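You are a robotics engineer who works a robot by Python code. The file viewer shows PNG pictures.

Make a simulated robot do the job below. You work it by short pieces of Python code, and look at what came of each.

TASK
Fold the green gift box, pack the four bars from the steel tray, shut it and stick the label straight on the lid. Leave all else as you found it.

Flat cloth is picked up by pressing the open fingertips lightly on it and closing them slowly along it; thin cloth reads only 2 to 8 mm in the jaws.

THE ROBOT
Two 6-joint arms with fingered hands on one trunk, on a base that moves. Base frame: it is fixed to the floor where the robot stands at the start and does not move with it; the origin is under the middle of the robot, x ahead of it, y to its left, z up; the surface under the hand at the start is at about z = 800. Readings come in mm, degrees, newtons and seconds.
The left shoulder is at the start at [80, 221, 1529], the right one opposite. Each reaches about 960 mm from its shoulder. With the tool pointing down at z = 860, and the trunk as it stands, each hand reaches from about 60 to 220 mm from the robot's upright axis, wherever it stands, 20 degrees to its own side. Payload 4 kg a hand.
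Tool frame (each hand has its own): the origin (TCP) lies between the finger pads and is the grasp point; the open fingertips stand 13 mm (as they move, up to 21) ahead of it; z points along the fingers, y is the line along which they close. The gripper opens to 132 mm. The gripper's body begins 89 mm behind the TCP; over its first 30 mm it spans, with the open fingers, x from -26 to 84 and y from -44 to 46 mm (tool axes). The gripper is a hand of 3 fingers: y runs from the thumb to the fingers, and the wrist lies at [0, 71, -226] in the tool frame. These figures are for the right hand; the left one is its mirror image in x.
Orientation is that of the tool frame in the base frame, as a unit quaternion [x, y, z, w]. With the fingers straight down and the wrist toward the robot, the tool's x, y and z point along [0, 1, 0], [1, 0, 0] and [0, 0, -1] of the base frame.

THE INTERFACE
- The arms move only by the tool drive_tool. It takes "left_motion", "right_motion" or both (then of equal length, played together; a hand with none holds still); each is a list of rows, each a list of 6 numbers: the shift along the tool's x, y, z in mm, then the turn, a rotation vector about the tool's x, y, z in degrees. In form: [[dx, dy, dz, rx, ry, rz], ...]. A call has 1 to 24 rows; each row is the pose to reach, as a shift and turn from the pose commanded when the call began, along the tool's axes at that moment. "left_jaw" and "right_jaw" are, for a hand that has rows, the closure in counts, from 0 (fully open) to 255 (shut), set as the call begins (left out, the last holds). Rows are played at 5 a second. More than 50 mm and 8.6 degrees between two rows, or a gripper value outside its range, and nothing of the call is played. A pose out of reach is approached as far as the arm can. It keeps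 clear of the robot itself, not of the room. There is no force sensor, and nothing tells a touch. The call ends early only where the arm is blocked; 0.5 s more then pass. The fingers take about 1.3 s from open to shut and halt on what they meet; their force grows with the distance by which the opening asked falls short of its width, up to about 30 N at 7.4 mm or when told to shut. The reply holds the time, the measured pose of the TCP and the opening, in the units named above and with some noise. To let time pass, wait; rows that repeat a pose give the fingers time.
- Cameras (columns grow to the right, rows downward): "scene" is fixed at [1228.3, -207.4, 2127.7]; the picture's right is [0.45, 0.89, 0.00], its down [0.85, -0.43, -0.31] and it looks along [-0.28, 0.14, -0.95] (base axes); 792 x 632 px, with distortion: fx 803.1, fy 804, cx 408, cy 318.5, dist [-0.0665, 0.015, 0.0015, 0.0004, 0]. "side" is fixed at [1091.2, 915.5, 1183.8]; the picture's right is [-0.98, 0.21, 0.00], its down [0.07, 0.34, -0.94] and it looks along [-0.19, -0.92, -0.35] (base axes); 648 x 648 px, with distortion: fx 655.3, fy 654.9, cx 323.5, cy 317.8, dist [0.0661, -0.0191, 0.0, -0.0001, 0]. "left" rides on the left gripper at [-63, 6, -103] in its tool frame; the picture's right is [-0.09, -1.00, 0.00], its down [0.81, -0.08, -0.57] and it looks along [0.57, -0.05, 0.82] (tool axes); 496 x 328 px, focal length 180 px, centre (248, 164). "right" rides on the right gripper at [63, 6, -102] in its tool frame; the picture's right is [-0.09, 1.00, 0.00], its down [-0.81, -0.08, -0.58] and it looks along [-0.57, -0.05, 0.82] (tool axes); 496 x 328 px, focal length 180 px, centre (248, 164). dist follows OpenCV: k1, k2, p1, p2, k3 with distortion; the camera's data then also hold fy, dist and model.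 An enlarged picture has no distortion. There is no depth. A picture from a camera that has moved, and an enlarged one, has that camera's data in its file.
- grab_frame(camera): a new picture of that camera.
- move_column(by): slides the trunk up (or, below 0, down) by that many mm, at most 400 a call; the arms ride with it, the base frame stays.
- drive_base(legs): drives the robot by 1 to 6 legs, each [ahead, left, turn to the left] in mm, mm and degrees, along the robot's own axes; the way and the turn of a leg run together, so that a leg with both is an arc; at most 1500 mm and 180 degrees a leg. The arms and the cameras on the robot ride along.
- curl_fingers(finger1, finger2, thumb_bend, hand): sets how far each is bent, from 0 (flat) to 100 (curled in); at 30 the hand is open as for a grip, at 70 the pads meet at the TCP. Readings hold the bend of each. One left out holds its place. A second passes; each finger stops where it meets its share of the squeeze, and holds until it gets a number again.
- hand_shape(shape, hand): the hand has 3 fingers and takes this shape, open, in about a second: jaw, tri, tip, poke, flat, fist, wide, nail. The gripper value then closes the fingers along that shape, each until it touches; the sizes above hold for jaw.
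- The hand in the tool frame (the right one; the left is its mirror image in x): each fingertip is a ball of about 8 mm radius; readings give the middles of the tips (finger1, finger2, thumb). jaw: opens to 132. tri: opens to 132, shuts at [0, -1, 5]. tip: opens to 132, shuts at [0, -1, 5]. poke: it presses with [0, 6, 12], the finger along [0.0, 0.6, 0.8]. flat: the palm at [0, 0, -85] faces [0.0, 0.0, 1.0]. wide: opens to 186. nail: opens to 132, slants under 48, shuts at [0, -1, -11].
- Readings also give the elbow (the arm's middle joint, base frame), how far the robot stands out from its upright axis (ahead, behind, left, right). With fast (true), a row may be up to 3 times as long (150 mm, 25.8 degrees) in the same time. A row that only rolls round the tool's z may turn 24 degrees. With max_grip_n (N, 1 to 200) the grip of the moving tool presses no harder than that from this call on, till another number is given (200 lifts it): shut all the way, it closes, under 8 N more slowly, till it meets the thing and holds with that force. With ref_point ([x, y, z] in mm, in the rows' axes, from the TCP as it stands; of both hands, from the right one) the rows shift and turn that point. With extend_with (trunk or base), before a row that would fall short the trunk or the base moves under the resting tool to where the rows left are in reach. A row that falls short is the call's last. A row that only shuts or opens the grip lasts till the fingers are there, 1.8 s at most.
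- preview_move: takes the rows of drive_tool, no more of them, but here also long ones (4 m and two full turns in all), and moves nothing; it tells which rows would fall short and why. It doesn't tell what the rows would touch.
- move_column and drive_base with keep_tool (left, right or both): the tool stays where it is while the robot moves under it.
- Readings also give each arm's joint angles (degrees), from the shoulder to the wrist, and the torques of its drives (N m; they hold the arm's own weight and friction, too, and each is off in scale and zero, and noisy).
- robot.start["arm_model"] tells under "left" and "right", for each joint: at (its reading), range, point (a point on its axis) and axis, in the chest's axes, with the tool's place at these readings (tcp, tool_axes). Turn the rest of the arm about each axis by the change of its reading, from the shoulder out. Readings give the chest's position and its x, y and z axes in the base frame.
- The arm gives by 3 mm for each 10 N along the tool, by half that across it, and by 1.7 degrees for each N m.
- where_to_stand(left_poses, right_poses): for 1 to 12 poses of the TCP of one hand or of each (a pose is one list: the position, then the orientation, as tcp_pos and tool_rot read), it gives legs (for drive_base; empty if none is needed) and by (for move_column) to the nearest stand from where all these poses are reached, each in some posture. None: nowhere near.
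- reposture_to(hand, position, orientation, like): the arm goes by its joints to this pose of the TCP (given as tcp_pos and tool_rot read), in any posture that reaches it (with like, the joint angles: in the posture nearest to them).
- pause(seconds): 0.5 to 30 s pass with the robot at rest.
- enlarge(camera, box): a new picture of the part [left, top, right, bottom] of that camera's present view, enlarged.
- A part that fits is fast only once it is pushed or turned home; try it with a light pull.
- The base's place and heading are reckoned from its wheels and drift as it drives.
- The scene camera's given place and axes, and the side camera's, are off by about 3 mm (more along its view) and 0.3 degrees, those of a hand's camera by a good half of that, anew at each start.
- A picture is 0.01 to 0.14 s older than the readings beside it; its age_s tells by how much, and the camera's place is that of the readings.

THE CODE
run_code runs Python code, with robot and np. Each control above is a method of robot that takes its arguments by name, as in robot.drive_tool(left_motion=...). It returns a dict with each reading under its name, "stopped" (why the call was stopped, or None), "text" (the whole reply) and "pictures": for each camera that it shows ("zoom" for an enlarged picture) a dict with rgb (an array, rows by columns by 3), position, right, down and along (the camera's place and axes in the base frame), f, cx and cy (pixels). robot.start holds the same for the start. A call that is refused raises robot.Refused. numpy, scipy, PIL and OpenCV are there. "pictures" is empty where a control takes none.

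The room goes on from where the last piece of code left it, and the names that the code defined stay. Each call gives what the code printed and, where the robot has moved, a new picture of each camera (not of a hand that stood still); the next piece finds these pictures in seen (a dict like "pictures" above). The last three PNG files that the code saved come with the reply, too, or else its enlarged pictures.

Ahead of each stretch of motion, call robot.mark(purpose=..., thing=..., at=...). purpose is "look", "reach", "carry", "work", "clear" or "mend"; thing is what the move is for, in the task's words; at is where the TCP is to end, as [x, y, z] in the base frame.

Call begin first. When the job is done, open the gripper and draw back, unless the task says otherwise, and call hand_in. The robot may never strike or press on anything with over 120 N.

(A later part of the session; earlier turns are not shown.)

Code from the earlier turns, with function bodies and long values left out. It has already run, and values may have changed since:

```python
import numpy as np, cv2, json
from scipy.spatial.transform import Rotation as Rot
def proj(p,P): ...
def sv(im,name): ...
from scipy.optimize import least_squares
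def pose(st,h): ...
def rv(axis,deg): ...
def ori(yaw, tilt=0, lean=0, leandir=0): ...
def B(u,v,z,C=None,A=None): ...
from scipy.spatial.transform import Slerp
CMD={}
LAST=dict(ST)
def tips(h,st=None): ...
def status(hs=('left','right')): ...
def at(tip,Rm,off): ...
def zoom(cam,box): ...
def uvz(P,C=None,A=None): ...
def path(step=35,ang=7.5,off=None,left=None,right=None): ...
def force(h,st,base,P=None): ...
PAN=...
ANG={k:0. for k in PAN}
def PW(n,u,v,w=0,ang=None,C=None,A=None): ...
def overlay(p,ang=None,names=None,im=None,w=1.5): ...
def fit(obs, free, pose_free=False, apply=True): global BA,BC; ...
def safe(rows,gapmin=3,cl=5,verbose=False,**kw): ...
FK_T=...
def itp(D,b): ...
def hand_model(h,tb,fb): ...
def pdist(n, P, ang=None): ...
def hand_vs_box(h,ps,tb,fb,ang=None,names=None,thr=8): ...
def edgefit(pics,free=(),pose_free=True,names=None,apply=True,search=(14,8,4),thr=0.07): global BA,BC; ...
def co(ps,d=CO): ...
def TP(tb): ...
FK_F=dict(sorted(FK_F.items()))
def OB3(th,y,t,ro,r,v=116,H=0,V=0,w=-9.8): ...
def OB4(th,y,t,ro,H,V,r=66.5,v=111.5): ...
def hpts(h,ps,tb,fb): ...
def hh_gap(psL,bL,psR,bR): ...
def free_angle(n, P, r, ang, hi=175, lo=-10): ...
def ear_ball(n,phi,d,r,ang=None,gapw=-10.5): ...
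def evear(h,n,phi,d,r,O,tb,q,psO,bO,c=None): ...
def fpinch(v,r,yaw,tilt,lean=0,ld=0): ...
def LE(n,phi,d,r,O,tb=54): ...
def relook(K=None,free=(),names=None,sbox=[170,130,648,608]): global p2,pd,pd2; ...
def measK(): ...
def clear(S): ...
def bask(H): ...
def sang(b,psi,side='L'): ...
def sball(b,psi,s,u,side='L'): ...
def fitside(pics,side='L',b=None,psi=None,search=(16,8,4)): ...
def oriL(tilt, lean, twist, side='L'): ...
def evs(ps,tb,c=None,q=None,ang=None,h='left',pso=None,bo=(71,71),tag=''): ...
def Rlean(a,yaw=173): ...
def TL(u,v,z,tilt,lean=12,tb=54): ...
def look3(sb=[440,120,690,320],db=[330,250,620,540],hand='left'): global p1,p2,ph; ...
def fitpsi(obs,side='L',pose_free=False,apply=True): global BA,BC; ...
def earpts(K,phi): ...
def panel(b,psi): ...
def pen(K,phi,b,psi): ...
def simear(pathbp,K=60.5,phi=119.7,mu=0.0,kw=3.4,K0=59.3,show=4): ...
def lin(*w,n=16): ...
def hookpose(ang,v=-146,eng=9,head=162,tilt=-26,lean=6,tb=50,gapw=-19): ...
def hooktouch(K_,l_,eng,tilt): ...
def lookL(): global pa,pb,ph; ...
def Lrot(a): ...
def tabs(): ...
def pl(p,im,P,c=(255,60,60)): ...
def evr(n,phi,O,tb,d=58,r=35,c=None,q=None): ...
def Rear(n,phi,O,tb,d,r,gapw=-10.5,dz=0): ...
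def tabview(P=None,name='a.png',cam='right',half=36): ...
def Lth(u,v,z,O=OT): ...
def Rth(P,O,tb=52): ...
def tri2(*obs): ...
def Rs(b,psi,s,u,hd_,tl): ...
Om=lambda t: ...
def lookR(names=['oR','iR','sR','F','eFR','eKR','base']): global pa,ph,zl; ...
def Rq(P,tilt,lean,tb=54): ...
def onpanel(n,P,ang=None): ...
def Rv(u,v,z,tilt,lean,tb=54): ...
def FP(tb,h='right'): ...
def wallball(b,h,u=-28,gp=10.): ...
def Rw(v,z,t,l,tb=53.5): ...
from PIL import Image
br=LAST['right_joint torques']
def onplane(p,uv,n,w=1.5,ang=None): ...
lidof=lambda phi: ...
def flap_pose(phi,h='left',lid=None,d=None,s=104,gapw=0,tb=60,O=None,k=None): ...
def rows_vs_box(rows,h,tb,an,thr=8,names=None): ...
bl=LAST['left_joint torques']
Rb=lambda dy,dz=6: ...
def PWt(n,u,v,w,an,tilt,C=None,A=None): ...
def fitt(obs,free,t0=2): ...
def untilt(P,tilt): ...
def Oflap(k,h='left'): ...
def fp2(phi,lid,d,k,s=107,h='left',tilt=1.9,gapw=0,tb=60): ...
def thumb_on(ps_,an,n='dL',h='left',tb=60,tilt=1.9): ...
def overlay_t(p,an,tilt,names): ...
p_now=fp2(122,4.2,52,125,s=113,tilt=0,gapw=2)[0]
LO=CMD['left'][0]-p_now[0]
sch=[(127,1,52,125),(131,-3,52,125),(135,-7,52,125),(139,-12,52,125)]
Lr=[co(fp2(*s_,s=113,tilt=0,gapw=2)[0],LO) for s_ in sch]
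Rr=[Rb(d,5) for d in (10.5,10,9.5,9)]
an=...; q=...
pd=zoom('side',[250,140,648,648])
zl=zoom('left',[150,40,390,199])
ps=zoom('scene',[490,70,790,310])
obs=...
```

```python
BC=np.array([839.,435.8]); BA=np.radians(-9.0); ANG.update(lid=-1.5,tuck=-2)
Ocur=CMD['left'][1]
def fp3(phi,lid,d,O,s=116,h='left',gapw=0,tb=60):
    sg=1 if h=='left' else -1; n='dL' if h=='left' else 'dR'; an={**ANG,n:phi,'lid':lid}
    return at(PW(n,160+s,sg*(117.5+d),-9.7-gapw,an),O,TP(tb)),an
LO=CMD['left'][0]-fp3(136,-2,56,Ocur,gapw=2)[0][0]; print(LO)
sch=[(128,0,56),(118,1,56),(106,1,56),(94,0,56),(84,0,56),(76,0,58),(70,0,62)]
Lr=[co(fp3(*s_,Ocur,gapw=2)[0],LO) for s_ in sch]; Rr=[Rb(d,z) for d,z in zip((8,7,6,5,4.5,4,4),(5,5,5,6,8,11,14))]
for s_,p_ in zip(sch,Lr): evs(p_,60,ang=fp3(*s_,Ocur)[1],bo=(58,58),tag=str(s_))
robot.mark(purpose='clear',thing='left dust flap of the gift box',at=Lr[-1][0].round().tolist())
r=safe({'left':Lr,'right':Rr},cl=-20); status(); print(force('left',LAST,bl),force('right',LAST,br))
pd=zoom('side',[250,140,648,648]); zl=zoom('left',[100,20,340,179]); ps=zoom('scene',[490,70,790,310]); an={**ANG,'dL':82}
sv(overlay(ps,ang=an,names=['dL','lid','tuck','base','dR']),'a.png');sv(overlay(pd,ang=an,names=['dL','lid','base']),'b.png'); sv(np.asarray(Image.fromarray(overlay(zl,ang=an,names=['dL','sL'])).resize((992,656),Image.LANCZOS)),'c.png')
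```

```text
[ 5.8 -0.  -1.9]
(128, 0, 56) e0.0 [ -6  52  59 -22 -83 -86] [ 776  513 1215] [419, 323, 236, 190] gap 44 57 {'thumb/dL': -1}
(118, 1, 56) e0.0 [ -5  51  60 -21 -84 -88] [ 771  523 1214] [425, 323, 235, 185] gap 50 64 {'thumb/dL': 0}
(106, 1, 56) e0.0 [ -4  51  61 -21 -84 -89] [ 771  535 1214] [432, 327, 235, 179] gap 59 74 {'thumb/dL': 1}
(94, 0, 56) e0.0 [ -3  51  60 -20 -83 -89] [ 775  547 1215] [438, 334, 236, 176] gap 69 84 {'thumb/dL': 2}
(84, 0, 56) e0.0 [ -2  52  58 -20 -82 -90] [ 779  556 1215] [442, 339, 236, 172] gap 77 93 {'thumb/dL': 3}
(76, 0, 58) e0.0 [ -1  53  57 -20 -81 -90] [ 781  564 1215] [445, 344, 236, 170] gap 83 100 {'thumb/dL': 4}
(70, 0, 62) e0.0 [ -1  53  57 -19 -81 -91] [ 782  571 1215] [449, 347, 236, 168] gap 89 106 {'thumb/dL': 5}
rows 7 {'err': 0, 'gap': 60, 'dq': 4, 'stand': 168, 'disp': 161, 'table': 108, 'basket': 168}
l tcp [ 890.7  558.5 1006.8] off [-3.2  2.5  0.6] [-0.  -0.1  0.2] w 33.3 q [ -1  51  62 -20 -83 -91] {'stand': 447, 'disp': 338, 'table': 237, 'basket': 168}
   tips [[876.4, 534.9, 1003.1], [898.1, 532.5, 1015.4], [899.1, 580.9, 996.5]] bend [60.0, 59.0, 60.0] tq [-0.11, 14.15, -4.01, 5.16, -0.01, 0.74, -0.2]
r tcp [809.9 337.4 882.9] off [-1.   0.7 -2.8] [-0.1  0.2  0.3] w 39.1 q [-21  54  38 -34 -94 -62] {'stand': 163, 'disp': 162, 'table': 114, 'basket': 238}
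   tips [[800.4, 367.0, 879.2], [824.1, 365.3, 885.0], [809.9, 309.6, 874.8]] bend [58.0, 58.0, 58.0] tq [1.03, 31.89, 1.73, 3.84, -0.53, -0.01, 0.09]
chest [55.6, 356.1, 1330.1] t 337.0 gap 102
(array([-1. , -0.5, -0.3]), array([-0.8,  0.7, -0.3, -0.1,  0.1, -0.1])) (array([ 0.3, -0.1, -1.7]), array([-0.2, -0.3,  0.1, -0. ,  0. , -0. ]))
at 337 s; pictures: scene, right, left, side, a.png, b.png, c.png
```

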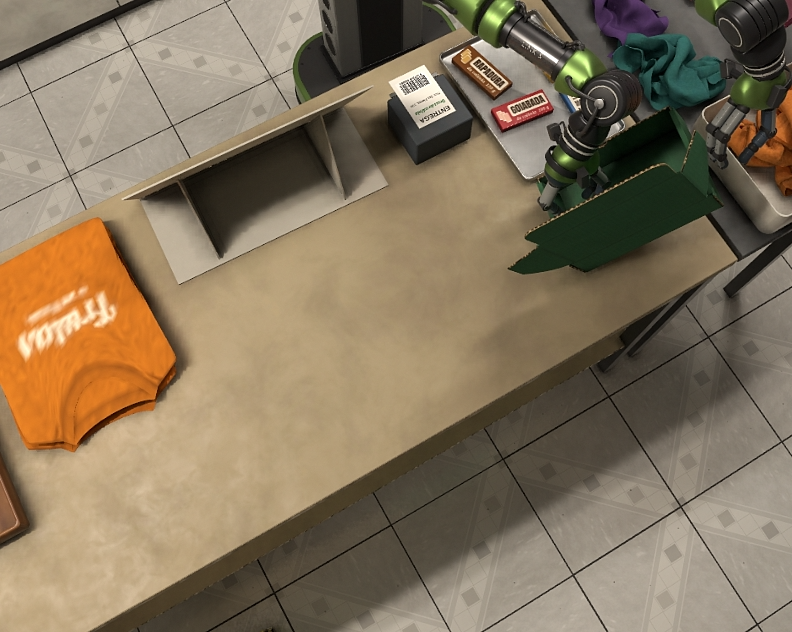

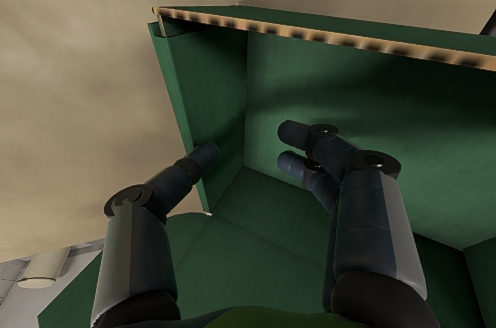

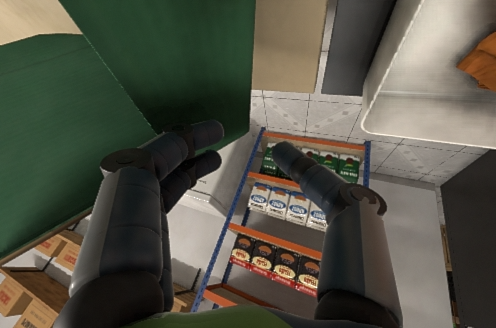

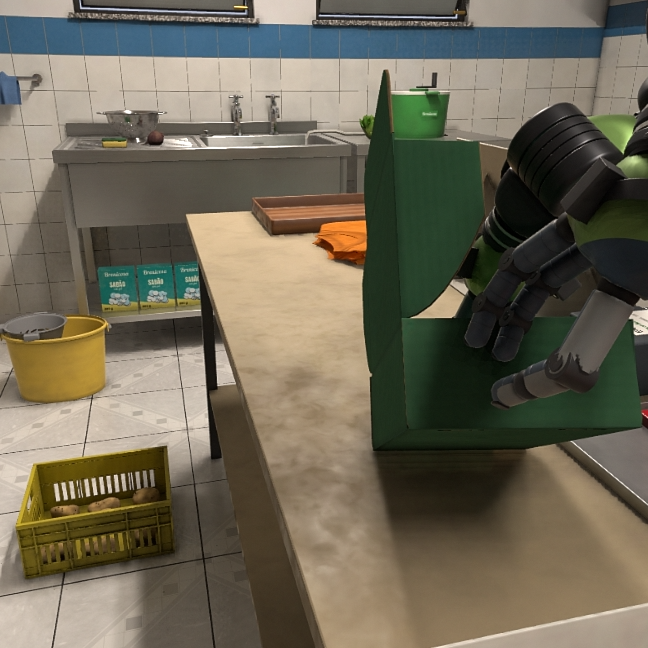

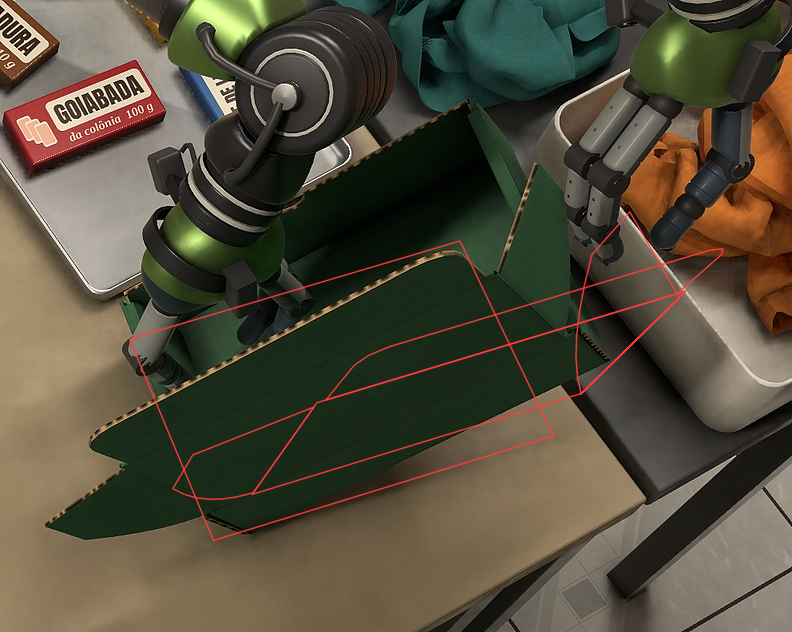

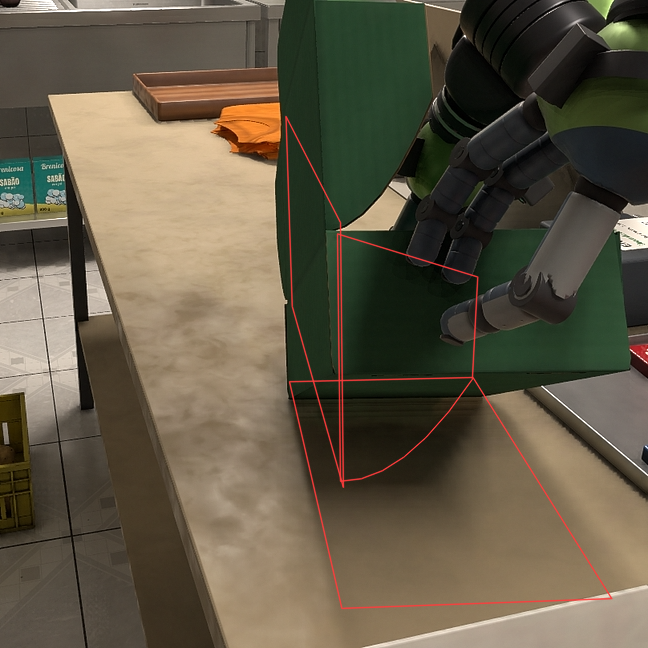

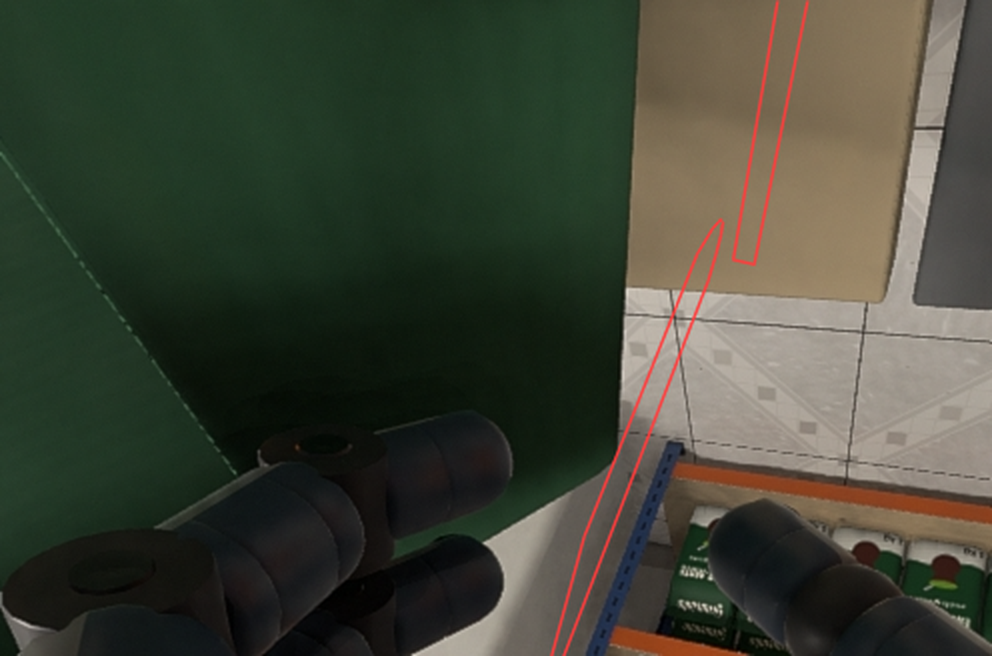

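```python
obs=[(pd,np.array([331,374.]),'oL',82.5,127,-1.5),(pd,np.array([326,231.]),'oL',82.5,208.5,-1.5),(pd,np.array([620,231.]),'oL',-82.5,208.5,-1.5),(pd,np.array([630,370.]),'oL',-82.5,127,-1.5),(pd,np.array([288,398.]),'base',82.5,-129.5,-1.5),
(ps,np.array([46,526.]),'dR',288.5,-187.5,0),(ps,np.array([534,163.]),'dL',288.5,187.5,0),(ps,np.array([497,274.]),'lid',320,117.5,0),(ps,np.array([122,466.]),'lid',320,-117.5,0),(ps,np.array([468,102.]),'F',-160,124.5,0),(ps,np.array([609,359.]),'base',82.5,129.5,-1.5),(ps,np.array([250,535.]),'base',82.5,-129.5,-1.5)]
def f(x):
    an={**ANG,'lid':x[0],'dL':x[1]}
    return np.concatenate([(proj(p,PWt(n,u,v,w,an,x[2],x[3:5],np.radians(x[5]))+[0,0,x[6]])[0]-uv)*np.linalg.norm(B(0,0,900)-p['position'])/p['f'] for p,uv,n,u,v,w in obs])
r=least_squares(f,[0,83,30,839,436,-9,0],loss='soft_l1',f_scale=3); print(r.x.round(1),r.fun.round(0))
xt=r.x; BC=xt[3:5].copy(); BA=np.radians(xt[5]); ANG.update(lid=xt[0],dL=xt[1]); T=xt[2]
sv(overlay_t(ps,ANG,T,['dL','lid','tuck','base','dR','oL','oR','F']),'a.png'); sv(overlay_t(pd,ANG,T,['dL','lid','base','oL']),'b.png')
def hand_vs_t(h,ps_,tb,fb,T,an=None,thr=15):
    p,Rm=ps_; out={}
    for k,L in hand_model(h,tb,fb).items():
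        P=untilt(np.array([c for c,r in L])@Rm.T+p,T); r=np.array([r for c,r in L])
        for n in PAN:
            if n[0]=='e': continue
            d=(pdist(n,P,an or ANG)[0]-r).min()
            if d<thr: out[k+'/'+n]=int(round(d))
    return out
print(hand_vs_t('left',pose(LAST,'left'),60,60,T),hand_vs_t('right',pose(LAST,'right'),58,58,T))
print(uvz(untilt(tips('left'),T)),uvz(untilt(tips('right'),T)))
pz=zoom('side',[340,40,648,500]); sv(pz['rgb'],'c.png')
```

```text
[  2.1  58.2  34.5 848.6 462.8 -10.3   1.2] [ 2.  1.  1. -1. -5. -2.  1.  1. -0.  0. -1. -0. -0.  0.  1. -0. -1.  1.  0. -0.  3.  1. -1.  0.]
{} {'thumb/oR': 8, 'thumb/sR': 3, 'thumb/iR': 2}
[[ 14.5 155.1 850.7]
 [ 36.3 163.3 860.1]
 [ 28.7 192.  817.4]] [[ -30.4  -62.4  850. ]
 [  -6.7  -57.   853.4]
 [ -10.8 -110.   877.5]]
at 337 s; pictures: a.png, b.png, c.png
```

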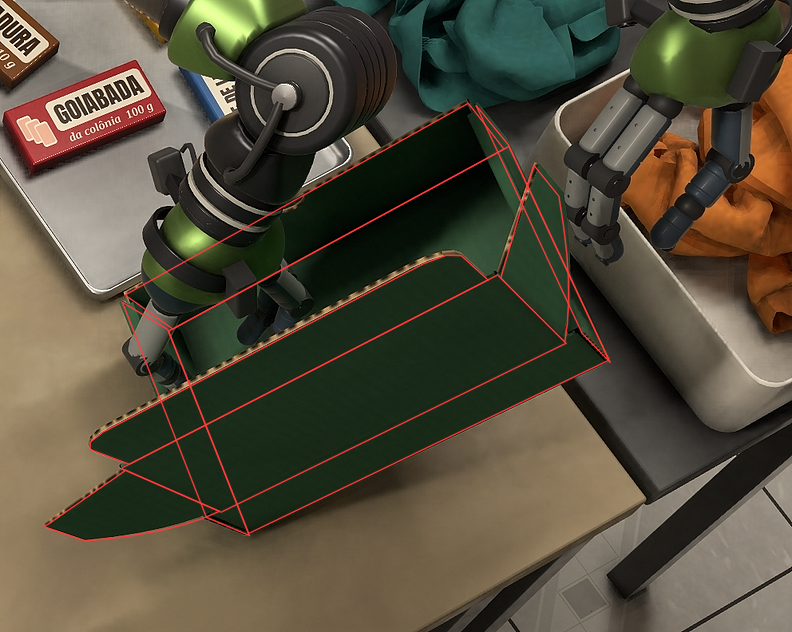

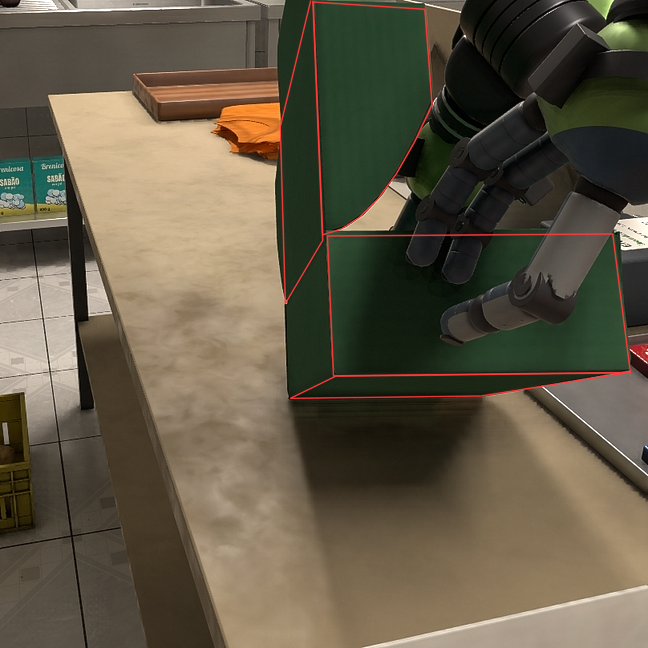

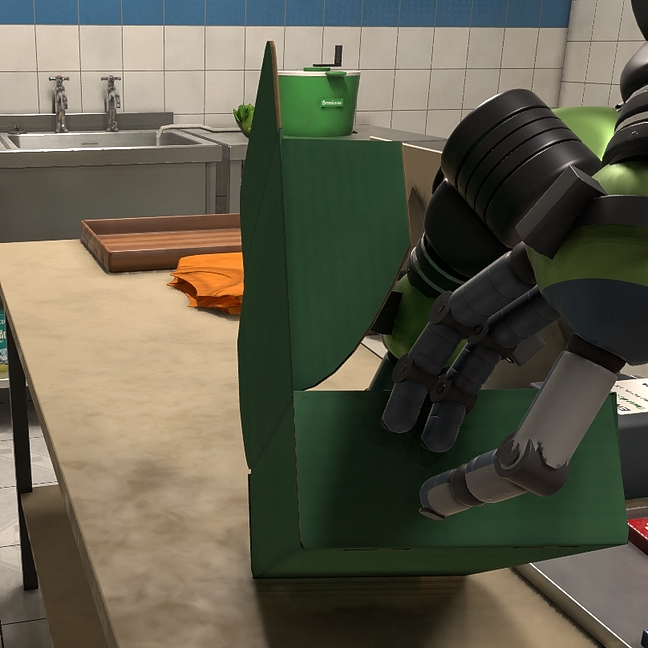

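```python
def tiltP(q,T): 
    pv=np.array([0,-129.5,799.5]); w=rv(np.array([1.,0,0]),T)@(np.array(q,float)-pv)+pv; return B(*w)
Lsafe=(CMD['left'][0]+np.array([-62,15,18.]),CMD['left'][1])
for t in (34,28,22,16,10,5,0): print(t,hand_vs_t('left',Lsafe,60,60,t,{**ANG,'dL':58},thr=25),hand_vs_t('left',Lsafe,60,60,t,{**ANG,'dL':85,'lid':6},thr=25))
OR=CMD['right'][1]; RO=CMD['right'][0]-pose(LAST,'right')[0]; print(RO, itp(FK_T,58), itp(FK_T,70), itp(FK_F,70))
Rr=[]
for t,v,z in [(34.5,-110,877.5),(31,-109.6,877),(27,-109,876),(23,-108.3,875),(19,-107.3,874.5),(15,-106.2,874),(11,-105,874),(7,-104,874),(3,-102.5,874),(0,-100,874)]:
    p_=at(tiltP([-10.8,v,z],t),OR,TP(58)); Rr.append(co(p_,RO)); print(t,p_[0].round(),hand_vs_t('right',p_,58,58,t))
print(CMD['right'][0],Rr[0][0])
```

```text
34 {} {}
28 {'fing/oL': 25} {'fing/oL': 25}
22 {} {}
16 {} {}
10 {} {'fing/dL': 22}
5 {} {}
0 {} {}
[ 1.  -0.7  2.8] [[-56.3 -43.2]
 [-28.9   3.9]] [[-42. -39.]
 [ -9.   4.]] [[ 42.  -42. ]
 [ 23.  -11. ]
 [  8.4   5.3]]
34.5 [810. 338. 883.] {'thumb/oR': 8, 'thumb/sR': 3, 'thumb/iR': 2}
31 [811. 343. 884.] {'thumb/oR': 8, 'thumb/sR': 4, 'thumb/iR': 2}
27 [812. 349. 885.] {'thumb/oR': 8, 'thumb/sR': 3, 'thumb/iR': 2}
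23 [813. 356. 885.] {'thumb/oR': 7, 'thumb/sR': 2, 'thumb/iR': 2}
19 [815. 362. 885.] {'thumb/oR': 7, 'thumb/sR': 2, 'thumb/iR': 2}
15 [816. 369. 885.] {'thumb/oR': 8, 'thumb/sR': 3, 'thumb/iR': 2}
11 [817. 375. 885.] {'thumb/oR': 8, 'thumb/sR': 3, 'thumb/iR': 2}
7 [818. 381. 884.] {'thumb/oR': 8, 'thumb/sR': 3, 'thumb/iR': 2}
3 [819. 388. 883.] {'thumb/oR': 7, 'thumb/sR': 3, 'thumb/iR': 3}
0 [821. 394. 882.] {'thumb/oR': 8, 'thumb/sR': 3, 'thumb/iR': 4}
[810.9 336.7 885.7] [811.3 337.  885.4]
at 337 s; pictures: none, as the robot has not moved
```

```python
robot.mark(purpose='mend',thing='tipped gift box: let it down flat on the table',at=Rr[-1][0].round().tolist())
Lr=path(24,7.5,None,left=[Lsafe])['left']; n=len(Lr)
Rr2=[CMD['right']]*(n-1)+Rr[1:]; Lr=Lr+[Lr[-1]]*(len(Rr2)-n)
r=safe({'left':Lr,'right':Rr2},cl=-20); status(); print(force('right',LAST,br))
pd=zoom('side',[250,140,648,648]); ps=zoom('scene',[490,70,790,310]); an={**ANG}
sv(overlay(ps,ang=an,names=['dL','lid','tuck','base','dR']),'a.png');sv(overlay(pd,ang=an,names=['dL','lid','base']),'b.png')
```

```text
rows 11 {'err': 9.0, 'gap': 57, 'dq': 8, 'stand': 163, 'disp': 165, 'table': 117, 'basket': 149}
 0 | l e 0.0 dq  6 [  0  48  68 -19 -86 -93] [450, 332, 224, 172] | r e 0.0 dq  0 [-21  54  38 -34 -94 -62] [163, 165, 117, 239] gap 106
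 1 | l e 0.0 dq  7 [  0  45  75 -19 -90 -95] [453, 324, 208, 162] | r e 0.0 dq  0 [-21  54  38 -34 -94 -62] [163, 165, 117, 239] gap 104
 2 | l e 0.0 dq  6 [  1  43  81 -19 -93 -96] [456, 319, 195, 149] | r e 0.0 dq  2 [-21  55  36 -34 -94 -61] [167, 168, 118, 235] gap 95
 3 | l e 0.0 dq  0 [  1  43  81 -19 -93 -96] [456, 319, 195, 149] | r e 0.0 dq  2 [-22  57  33 -34 -93 -60] [171, 172, 118, 230] gap 89
 4 | l e 0.0 dq  0 [  1  43  81 -19 -93 -96] [456, 319, 195, 149] | r e 0.0 dq  3 [-22  58  30 -34 -92 -59] [176, 176, 119, 225] gap 83
 5 | l e 0.0 dq  0 [  1  43  81 -19 -93 -96] [456, 319, 195, 149] | r e 0.0 dq  4 [-23  60  27 -34 -91 -58] [183, 180, 119, 220] gap 77
 6 | l e 0.0 dq  0 [  1  43  81 -19 -93 -96] [456, 319, 195, 149] | r e 0.0 dq  6 [-23  63  21 -34 -89 -56] [193, 183, 119, 215] gap 71
 7 | l e 0.0 dq  0 [  1  43  81 -19 -93 -96] [456, 319, 195, 149] | r e 1.0 dq  9 [-24  67  12 -34 -85 -53] [209, 187, 119, 210] gap 67
 8 | l e 0.0 dq  0 [  1  43  81 -19 -93 -96] [456, 319, 195, 149] | r e 3.5 dq  1 [-24  67  12 -34 -85 -52] [211, 188, 119, 205] gap 63
 9 | l e 0.0 dq  0 [  1  43  81 -19 -93 -96] [456, 319, 195, 149] | r e 6.3 dq  1 [-25  67  12 -34 -84 -51] [213, 189, 118, 200] gap 60
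10 | l e 0.0 dq  0 [  1  43  81 -19 -93 -96] [456, 319, 195, 149] | r e 9.0 dq  1 [-25  67  12 -34 -84 -51] [215, 191, 117, 195] gap 57
rows 11 {'err': 9.0, 'gap': 57, 'dq': 8, 'stand': 163, 'disp': 165, 'table': 117, 'basket': 149}
Traceback (most recent call last):
  File "code231", line 4, in <module>
    r=safe({'left':Lr,'right':Rr2},cl=-20); status(); print(force('right',LAST,br))
  File "code40", line 6, in safe
    raise RuntimeError('NOT PLAYED')
RuntimeError: NOT PLAYED
at 337 s; pictures: none, as the robot has not moved
```

```python
OR2=oriL(8,26,0,'R'); Rr=[]
for i,(t,v,z) in enumerate([(31,-109.6,877),(27,-109,876),(23,-108.3,875),(19,-107.3,874.5),(15,-106.2,874),(11,-105,874),(7,-104,874),(3,-102.5,874),(0,-100,874)]):
    O=Slerp([0,1],Rot.from_matrix([OR,OR2]))((i+1)/9).as_matrix()
    p_=at(tiltP([-10.8,v,z],t),O,TP(58)); Rr.append(co(p_,RO)); print(t,p_[0].round(),hand_vs_t('right',p_,58,58,t))
robot.mark(purpose='mend',thing='tipped gift box: let it down flat on the table',at=Rr[-1][0].round().tolist())
Lr=path(24,7.5,None,left=[Lsafe])['left']; n=len(Lr)
Rr2=[CMD['right']]*(n-1)+Rr; Lr=Lr+[Lr[-1]]*(len(Rr2)-n)
r=safe({'left':Lr,'right':Rr2},cl=-20); status(); print(force('right',LAST,br))
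pd=zoom('side',[250,140,648,648]); ps=zoom('scene',[490,70,790,310]); an={**ANG}
sv(overlay(ps,ang=an,names=['dL','lid','tuck','base','dR']),'a.png');sv(overlay(pd,ang=an,names=['dL','lid','base']),'b.png')
```

```text
31 [812. 343. 884.] {'thumb/oR': 8, 'thumb/sR': 4, 'thumb/iR': 2}
27 [813. 349. 885.] {'thumb/oR': 8, 'thumb/sR': 3, 'thumb/iR': 2}
23 [814. 356. 885.] {'thumb/oR': 7, 'thumb/sR': 2, 'thumb/iR': 2}
19 [816. 362. 885.] {'thumb/oR': 7, 'thumb/sR': 2, 'thumb/iR': 2}
15 [817. 369. 885.] {'thumb/oR': 8, 'thumb/sR': 3, 'thumb/iR': 2}
11 [819. 375. 885.] {'thumb/oR': 8, 'thumb/sR': 3, 'thumb/iR': 2}
7 [820. 381. 884.] {'thumb/oR': 7, 'thumb/sR': 3, 'thumb/iR': 2}
3 [822. 388. 883.] {'thumb/oR': 7, 'thumb/sR': 2, 'thumb/iR': 3}
0 [823. 394. 881.] {'thumb/oR': 8, 'thumb/sR': 3, 'thumb/iR': 3}
rows 11 {'err': 0, 'gap': 49, 'dq': 6, 'stand': 163, 'disp': 165, 'table': 112, 'basket': 149}
l tcp [ 830.7  572.3 1026.5] off [-1.2  1.3  2.3] [-0.  -0.1  0.2] w 33.3 q [  1  42  82 -19 -93 -96] {'stand': 460, 'disp': 321, 'table': 195, 'basket': 149}
   tips [[816.4, 548.7, 1022.8], [838.1, 546.3, 1035.1], [839.1, 594.7, 1016.2]] bend [60.0, 59.0, 60.0] tq [0.64, 12.97, -3.85, 5.12, 0.02, 0.64, -0.23]
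r tcp [823.7 395.1 882.7] off [-0.8  1.5 -1.6] [0.1 0.4 0.6] w 40.2 q [-28  60  23 -39 -88 -38] {'stand': 211, 'disp': 192, 'table': 108, 'basket': 183}
   tips [[819.8, 425.7, 877.0], [841.4, 420.6, 887.5], [820.9, 367.4, 874.9]] bend [58.0, 58.0, 58.0] tq [0.51, 33.84, 1.82, 4.47, -0.69, -0.07, 0.07]
chest [55.7, 358.5, 1334.3] t 340.6 gap 49
(array([-0.5,  0.1,  1.1]), array([ 0. , -0.6,  0.3, -0. ,  0. , -0. ]))
at 341 s; pictures: scene, right, left, side, a.png, b.png
```

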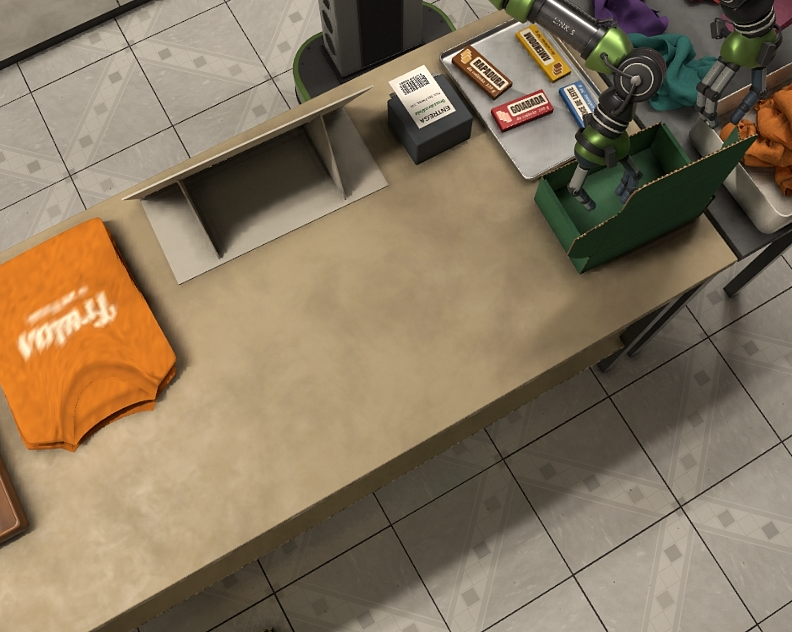

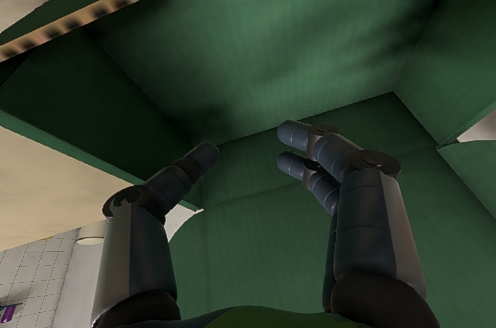

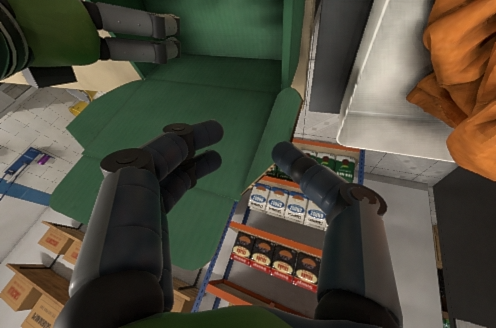

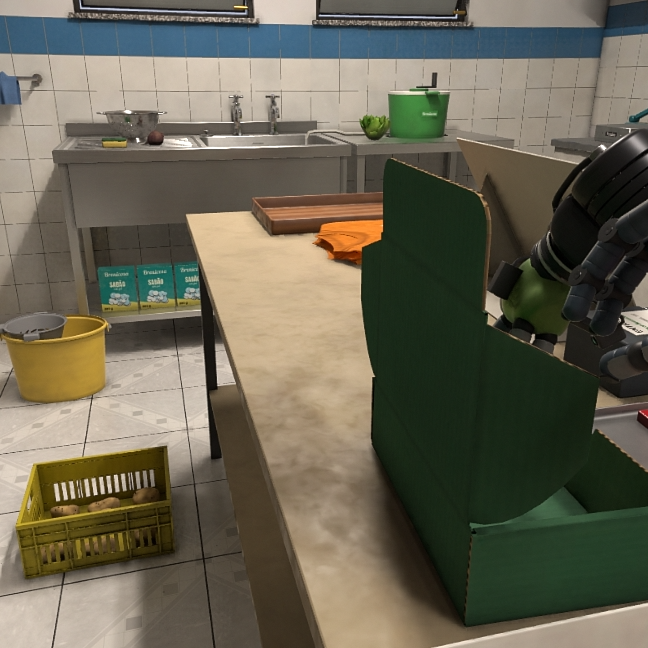

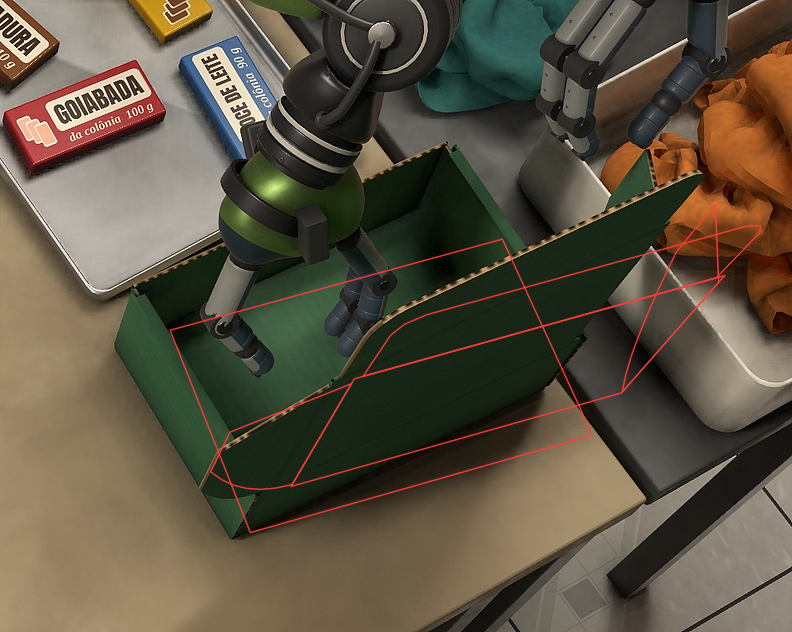

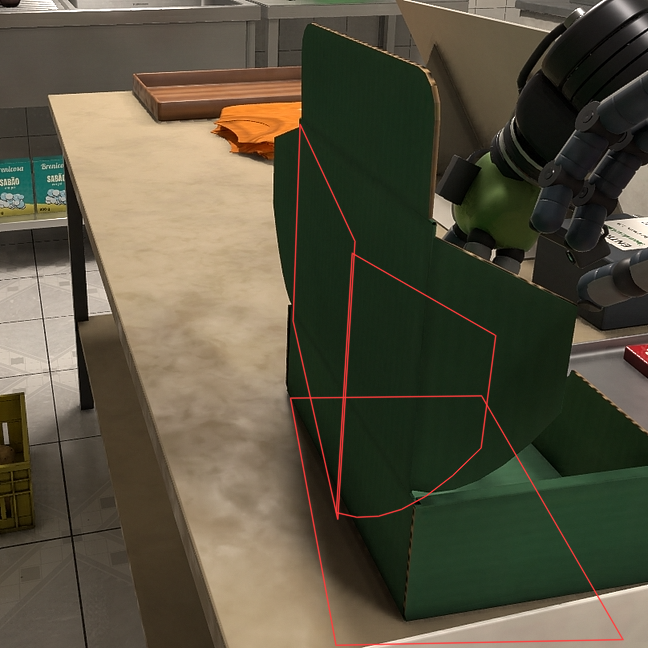

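```python
BC=np.array([818.,436]); BA=np.radians(1); ANG.update(lid=1,dL=60)
obs=[(pd,np.array([405,619.]),'base',82.5,129.5,-1.5),(ps,np.array([234,538.]),'base',82.5,-129.5,-1.5),(ps,np.array([114,347.]),'base',-82.5,-129.5,-1.5),(pd,np.array([577,305.]),'dL',288.5,187.5,0),(ps,np.array([648,150.]),'dL',288.5,187.5,0),(pd,np.array([433,221.]),'lid',320,117.5,0),(ps,np.array([342,377.]),'lid',320,-117.5,0),(ps,np.array([447,144.]),'F',-160,124.5,0)]
fit(obs,['lid','dL'],pose_free=True)
zl=zoom('left',[150,0,400,260]); 
edgefit([ps,pd],free=('lid','tuck','dL','dR'),pose_free=True,names=['lid','tuck','dL','dR','base','oL','oR','F'],search=(8,4))
sv(overlay(ps),'a.png'); sv(np.asarray(Image.fromarray(overlay(zl,names=['dL','lid'])).resize((992,656),Image.LANCZOS)),'b.png')
z1=tabview(B(0,120,803),'c.png','right',70); z2=tabview(B(0,-120,803),'d.png','right',70)
sv(np.vstack([z1['rgb'],z2['rgb']]),'c.png'); sv(overlay(ps),'a.png'); sv(np.asarray(Image.fromarray(overlay(zl,names=['dL','lid'])).resize((992,656),Image.LANCZOS)),'b.png')
```

```text
{'lid': np.float64(1.8), 'dL': np.float64(58.3)} [ 4.3  3.3 -1.4] res [ 1.2  5.4 -1.9  1.3  0.2  0.1 -0.2  2.1 -0.8 -0.2 -0.4  4.  -4.5  3.5  0.6 -1.2]
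box [822.3 439.3] -0.41053493584562534
{'lid': np.float64(2.9), 'tuck': np.float64(-2.5), 'dL': np.float64(56.9), 'dR': np.float64(1.8)} [ 1.4 -1.  -0. ] med 0.89 {'lid': 22, 'tuck': 90, 'dL': 48, 'dR': 48, 'base': 119, 'oL': 58, 'oR': 54, 'F': 35}
box [823.7 438.2] -0.4508028304796191
at 341 s; pictures: c.png, a.png, b.png
```

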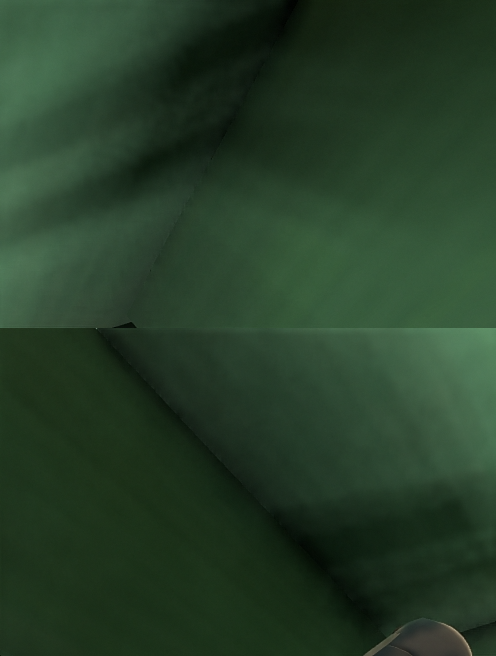

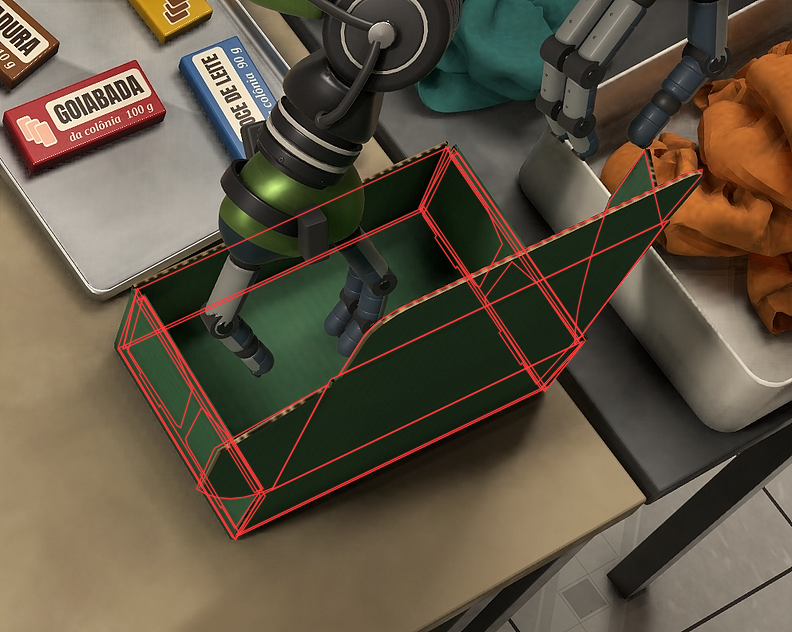

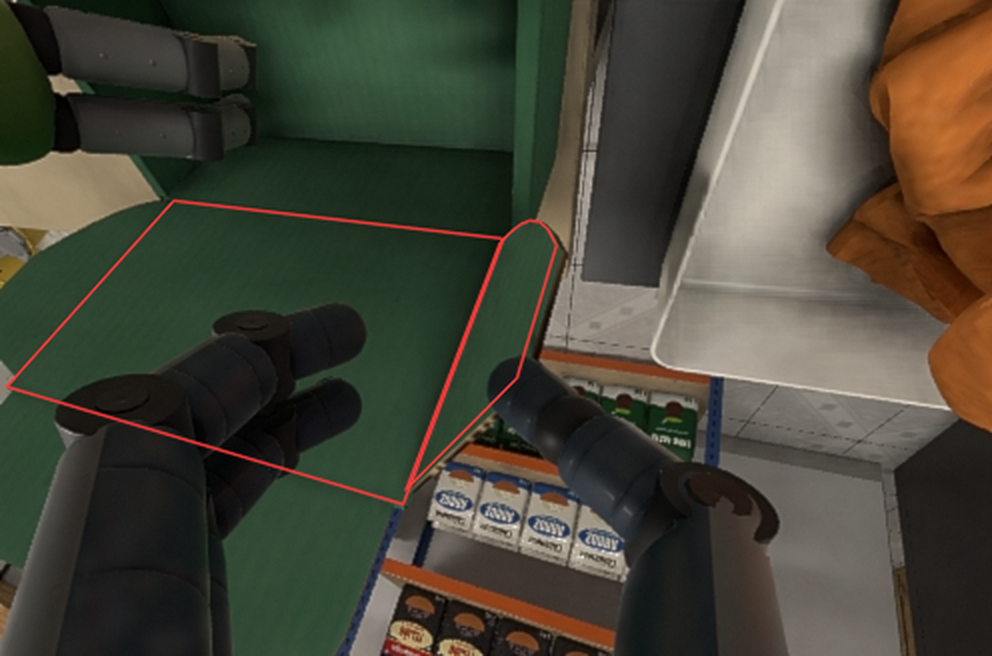

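```python
BC=np.array([823.,438.4]); BA=np.radians(-0.4); ANG.update(lid=2.5,tuck=-2,dL=55,dR=1)
for hd_,tl,ln,u,v in [(150,-10,5,0,-45),(165,-10,5,0,-45),(165,-12,8,5,-35),(175,-12,8,5,-35),(135,-8,10,0,-40)]:
    ps_=(B(u,v,815),ori(hd_,tl,ln,90 if hd_>140 else 45)); evs(ps_,70,ang=ANG,h='right',pso=fp3(140,-6,56,Oflap(125),s=112)[0],bo=(60,60),tag=str((hd_,tl,ln,u,v)))
    print('     ',hand_vs_box('right',ps_,70,70,ANG,thr=16))
```

```text
(150, -10, 5, 0, -45) e4.6 [-26  60  12 -50 -49 -96] [ 722  425 1030] [201, 181, 38, 173] gap 52 43 {'thumb/table': 4, 'thumb/base': 1, 'fing/table': 0, 'fing/base': -3}
      {'thumb/table': 4, 'thumb/base': 1, 'fing/table': 0, 'fing/base': -3}
(165, -10, 5, 0, -45) e0.0 [ -24   49   33  -38  -45 -120] [ 717  403 1027] [177, 171, 36, 186] gap 69 71 {'thumb/table': 4, 'thumb/base': 1, 'fing/table': 0, 'fing/base': -3}
      {'thumb/table': 4, 'thumb/base': 1, 'fing/table': 0, 'fing/base': -3, 'cam/sR': 13, 'cam/iR': 14}
(165, -12, 8, 5, -35) e0.0 [ -24   49   33  -38  -43 -117] [ 715  404 1024] [178, 169, 35, 183] gap 71 71 {'thumb/table': 5, 'thumb/base': 2, 'fing/table': -1, 'fing/base': -4}
      {'thumb/table': 5, 'thumb/base': 2, 'fing/table': -1, 'fing/base': -4, 'cam/eFR': 15, 'cam/oR': 15, 'cam/sR': 12, 'cam/iR': 12}
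(175, -12, 8, 5, -35) e0.0 [ -23   45   39  -28  -38 -133] [ 711  385 1021] [167, 153, 34, 191] gap 86 74 {'thumb/table': 5, 'thumb/base': 2, 'fing/table': -1, 'fing/base': -4}
      {'thumb/table': 5, 'thumb/base': 2, 'fing/table': -1, 'fing/base': -4, 'cam/eFR': 12, 'cam/oR': 11, 'cam/sR': 8, 'cam/iR': 9}
(135, -8, 10, 0, -40) e7.8 [-27  59  12 -53 -57 -79] [ 715  437 1027] [207, 165, 38, 162] gap 44 33 {'thumb/table': 4, 'thumb/base': 1, 'fing/table': -1, 'fing/base': -4}
      {'thumb/table': 4, 'thumb/base': 1, 'fing/table': -1, 'fing/base': -4, 'cam/F': 9}
at 341 s; pictures: none, as the robot has not moved
```

```python
OH2=ori(165,-10,5,90)
Ra=(B(0,-42,868),Slerp([0,1],Rot.from_matrix([CMD['right'][1],OH2]))(0.8).as_matrix()); Rb_=(B(0,-40,826),OH2); Rc=(B(0,-40,797),OH2)
LO=np.array([4.5,-.5,-2.5])
La=co(fp3(55,2.5,66,Oflap(110),s=122,gapw=14)[0],LO); Lb=co(fp3(55,2.5,58,Oflap(105),s=112,gapw=7)[0],LO); Lc=co(fp3(55,2.5,57,Oflap(105),s=110,gapw=2)[0],LO)
rows=path([25,18,8],8.4,None,left=[La,Lb,Lc],right=[Ra,Rb_,Rc])
print(rows_vs_box(rows,'left',60,ANG,thr=12),rows_vs_box({'right':rows['right'][:-4]},'right',68,ANG,thr=14))
robot.mark(purpose='reach',thing='floor of the gift box (to hold it down) and its left dust flap',at=B(0,-40,818).round().tolist())
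r=safe(rows,cl=-20,right_jaw=255); status(); print(force('right',LAST,br)); bl=LAST['left_joint torques']
thumb_on(pose(LAST,'left'),ANG,tilt=0)
pd=zoom('side',[250,140,648,648]); ps=zoom('scene',[490,70,790,310]); an={**ANG}
sv(overlay(ps,ang=an,names=['dL','lid','tuck','base','dR']),'a.png');sv(overlay(pd,ang=an,names=['dL','lid','base']),'b.png')
```

```text
{'thumb/dL': -6, 'fing/dL': 7} {'thumb/base': 13, 'fing/table': 10, 'fing/base': 7}
rows 16 {'err': 0, 'gap': 56, 'dq': 8, 'stand': 179, 'disp': 170, 'table': 18, 'basket': 153}
l tcp [857.3 577.6 994.8] off [-3.4  2.7  0.8] [-0.1 -0.   0.1] w 34.2 q [   0   45   70  -22  -81 -103] {'stand': 452, 'disp': 323, 'table': 210, 'basket': 157}
   tips [[839.8, 557.1, 987.7], [860.8, 549.8, 999.4], [868.9, 599.9, 987.9]] bend [60.0, 59.0, 59.0] tq [0.06, 14.51, -3.62, 4.51, 0.05, 0.9, -0.16]
r tcp [826.5 400.4 809.7] off [ 3.8  2.  12.7] [-0.2 -0.3  0.5] w 0.2 q [ -25   56   17  -44  -39 -112] {'stand': 189, 'disp': 181, 'table': 32, 'basket': 179}
   tips [[828.6, 387.4, 810.6], [833.8, 411.0, 810.1], [821.8, 401.5, 812.6]] bend [77.0, 76.0, 82.0] tq [-4.75, 7.81, 1.61, -3.51, 2.7, 0.7, 0.7]
chest [50.0, 355.2, 1333.7] t 345.1 gap 111
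(array([  3.5,  11.3, -32.7]), array([-1.4,  4.7, -2.6, -0.3, -0.1,  0.2]))
[[108, 57, -14, 8, 4], [115, 63, -20, 8, 10], [123, 69, -26, 8, 16], [130, 75, -32, 8, 22], [137, 81, -38, 8, 30], [144, 86, -44, 8, 40], [144, 86, -44, 12, 37], [159, 92, -37, 10, 41], [173, 97, -30, 10, 49], [187, 102, -23, 10, 60]]
at 345 s; pictures: scene, right, left, side, a.png, b.png
```

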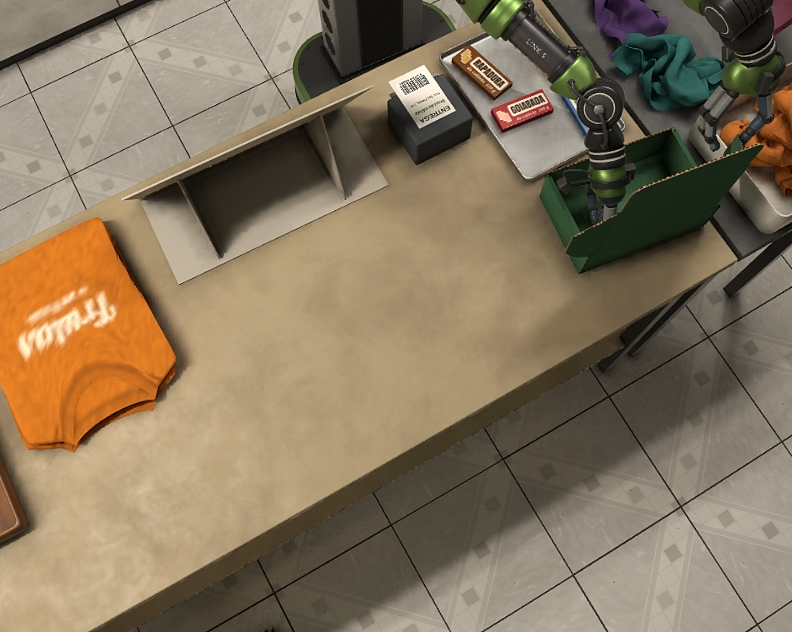

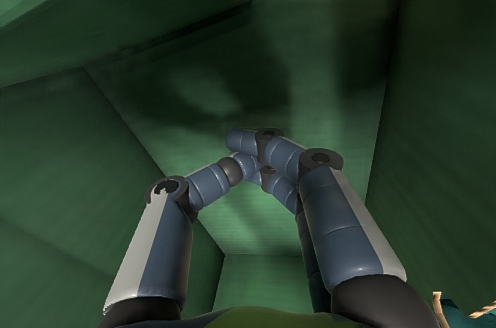

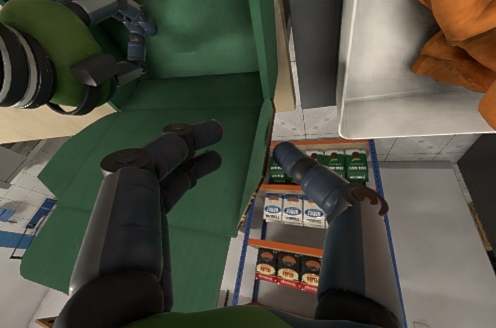

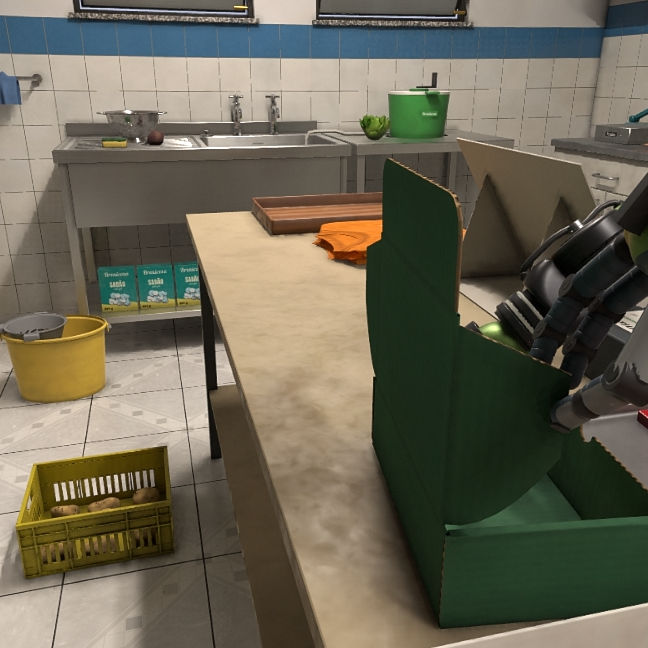

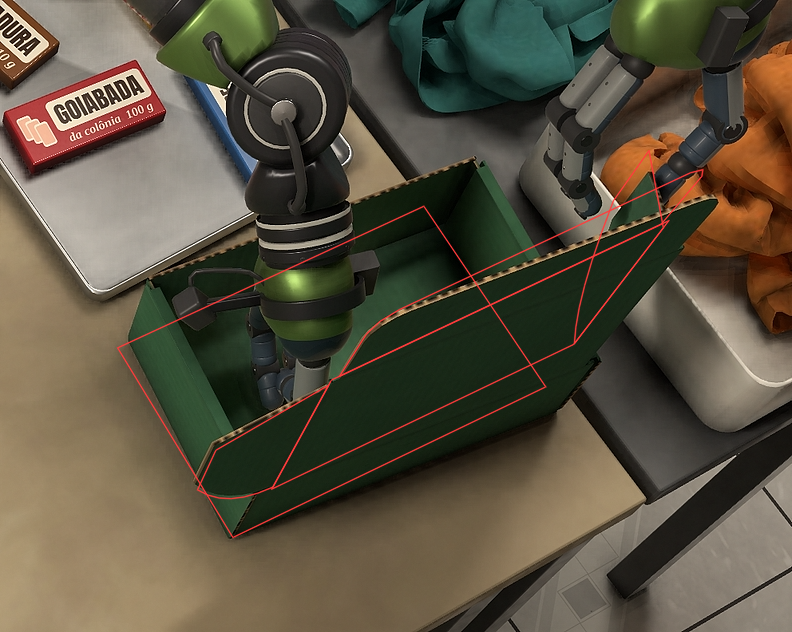

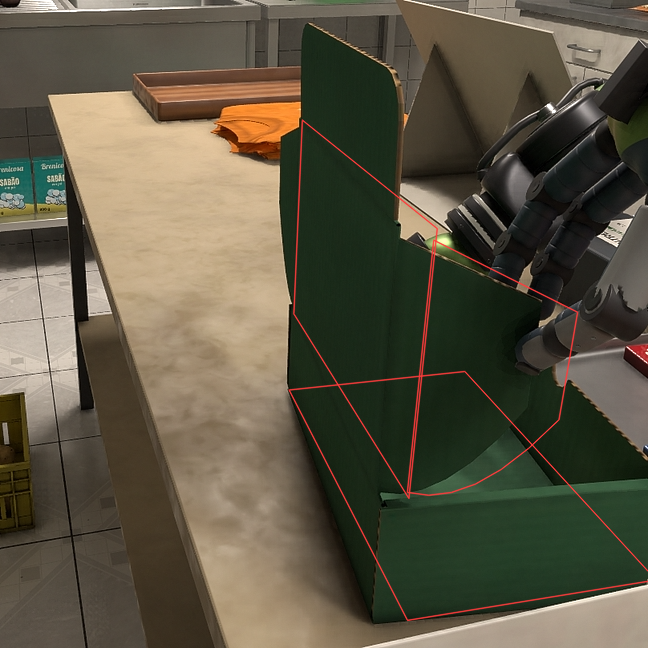

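```python
obs=[(pd,np.array([372,622.]),'base',82.5,129.5,-1.5),(ps,np.array([231,538.]),'base',82.5,-129.5,-1.5),(ps,np.array([127,337.]),'base',-82.5,-129.5,-1.5),(pd,np.array([542,296.]),'dL',288.5,187.5,0),(ps,np.array([650,173.]),'dL',288.5,187.5,0),(pd,np.array([398,223.]),'lid',320,117.5,0),(ps,np.array([339,375.]),'lid',320,-117.5,0),(ps,np.array([475,158.]),'F',-160,124.5,0)]
fit(obs,['lid','dL'],pose_free=True)
edgefit([ps,pd],free=('lid','tuck','dL','dR'),pose_free=True,names=['lid','tuck','dL','dR','base','oL','oR','F'],search=(8,4))
zl=zoom('left',[150,30,400,260]); sv(np.asarray(Image.fromarray(overlay(zl,names=['dL','lid'])).resize((992,656),Image.LANCZOS)),'b.png'); sv(overlay(ps),'a.png')
thumb_on(pose(LAST,'left'),ANG,tilt=0)
```

```text
{'lid': np.float64(1.9), 'dL': np.float64(69.0)} [ 7.7  5.9 -4.6] res [ 2.   4.9 -2.1 -0.2  0.6  0.8 -0.9  4.1 -1.6 -0.3 -0.5  3.4 -4.7  4.   1.2 -0.8]
box [830.7 444.3] -5.043960435657894
{'lid': np.float64(2.9), 'tuck': np.float64(-2.2), 'dL': np.float64(65.7), 'dR': np.float64(2.8)} [ 2.  -2.9  0.4] med 0.8 {'lid': 36, 'tuck': 88, 'dL': 44, 'dR': 42, 'base': 114, 'oL': 40, 'oR': 53, 'F': 44}
box [832.7 441.4] -4.678108595451556
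[[109, 72, -15, 8, 5], [116, 78, -22, 8, 13], [123, 83, -28, 8, 21], [131, 88, -35, 8, 29], [138, 93, -42, 8, 38], [145, 98, -48, 8, 48], [145, 98, -48, 12, 45], [159, 103, -42, 10, 51], [174, 109, -35, 10, 59], [188, 115, -29, 10, 70]]
at 345 s; pictures: b.png, a.png
```

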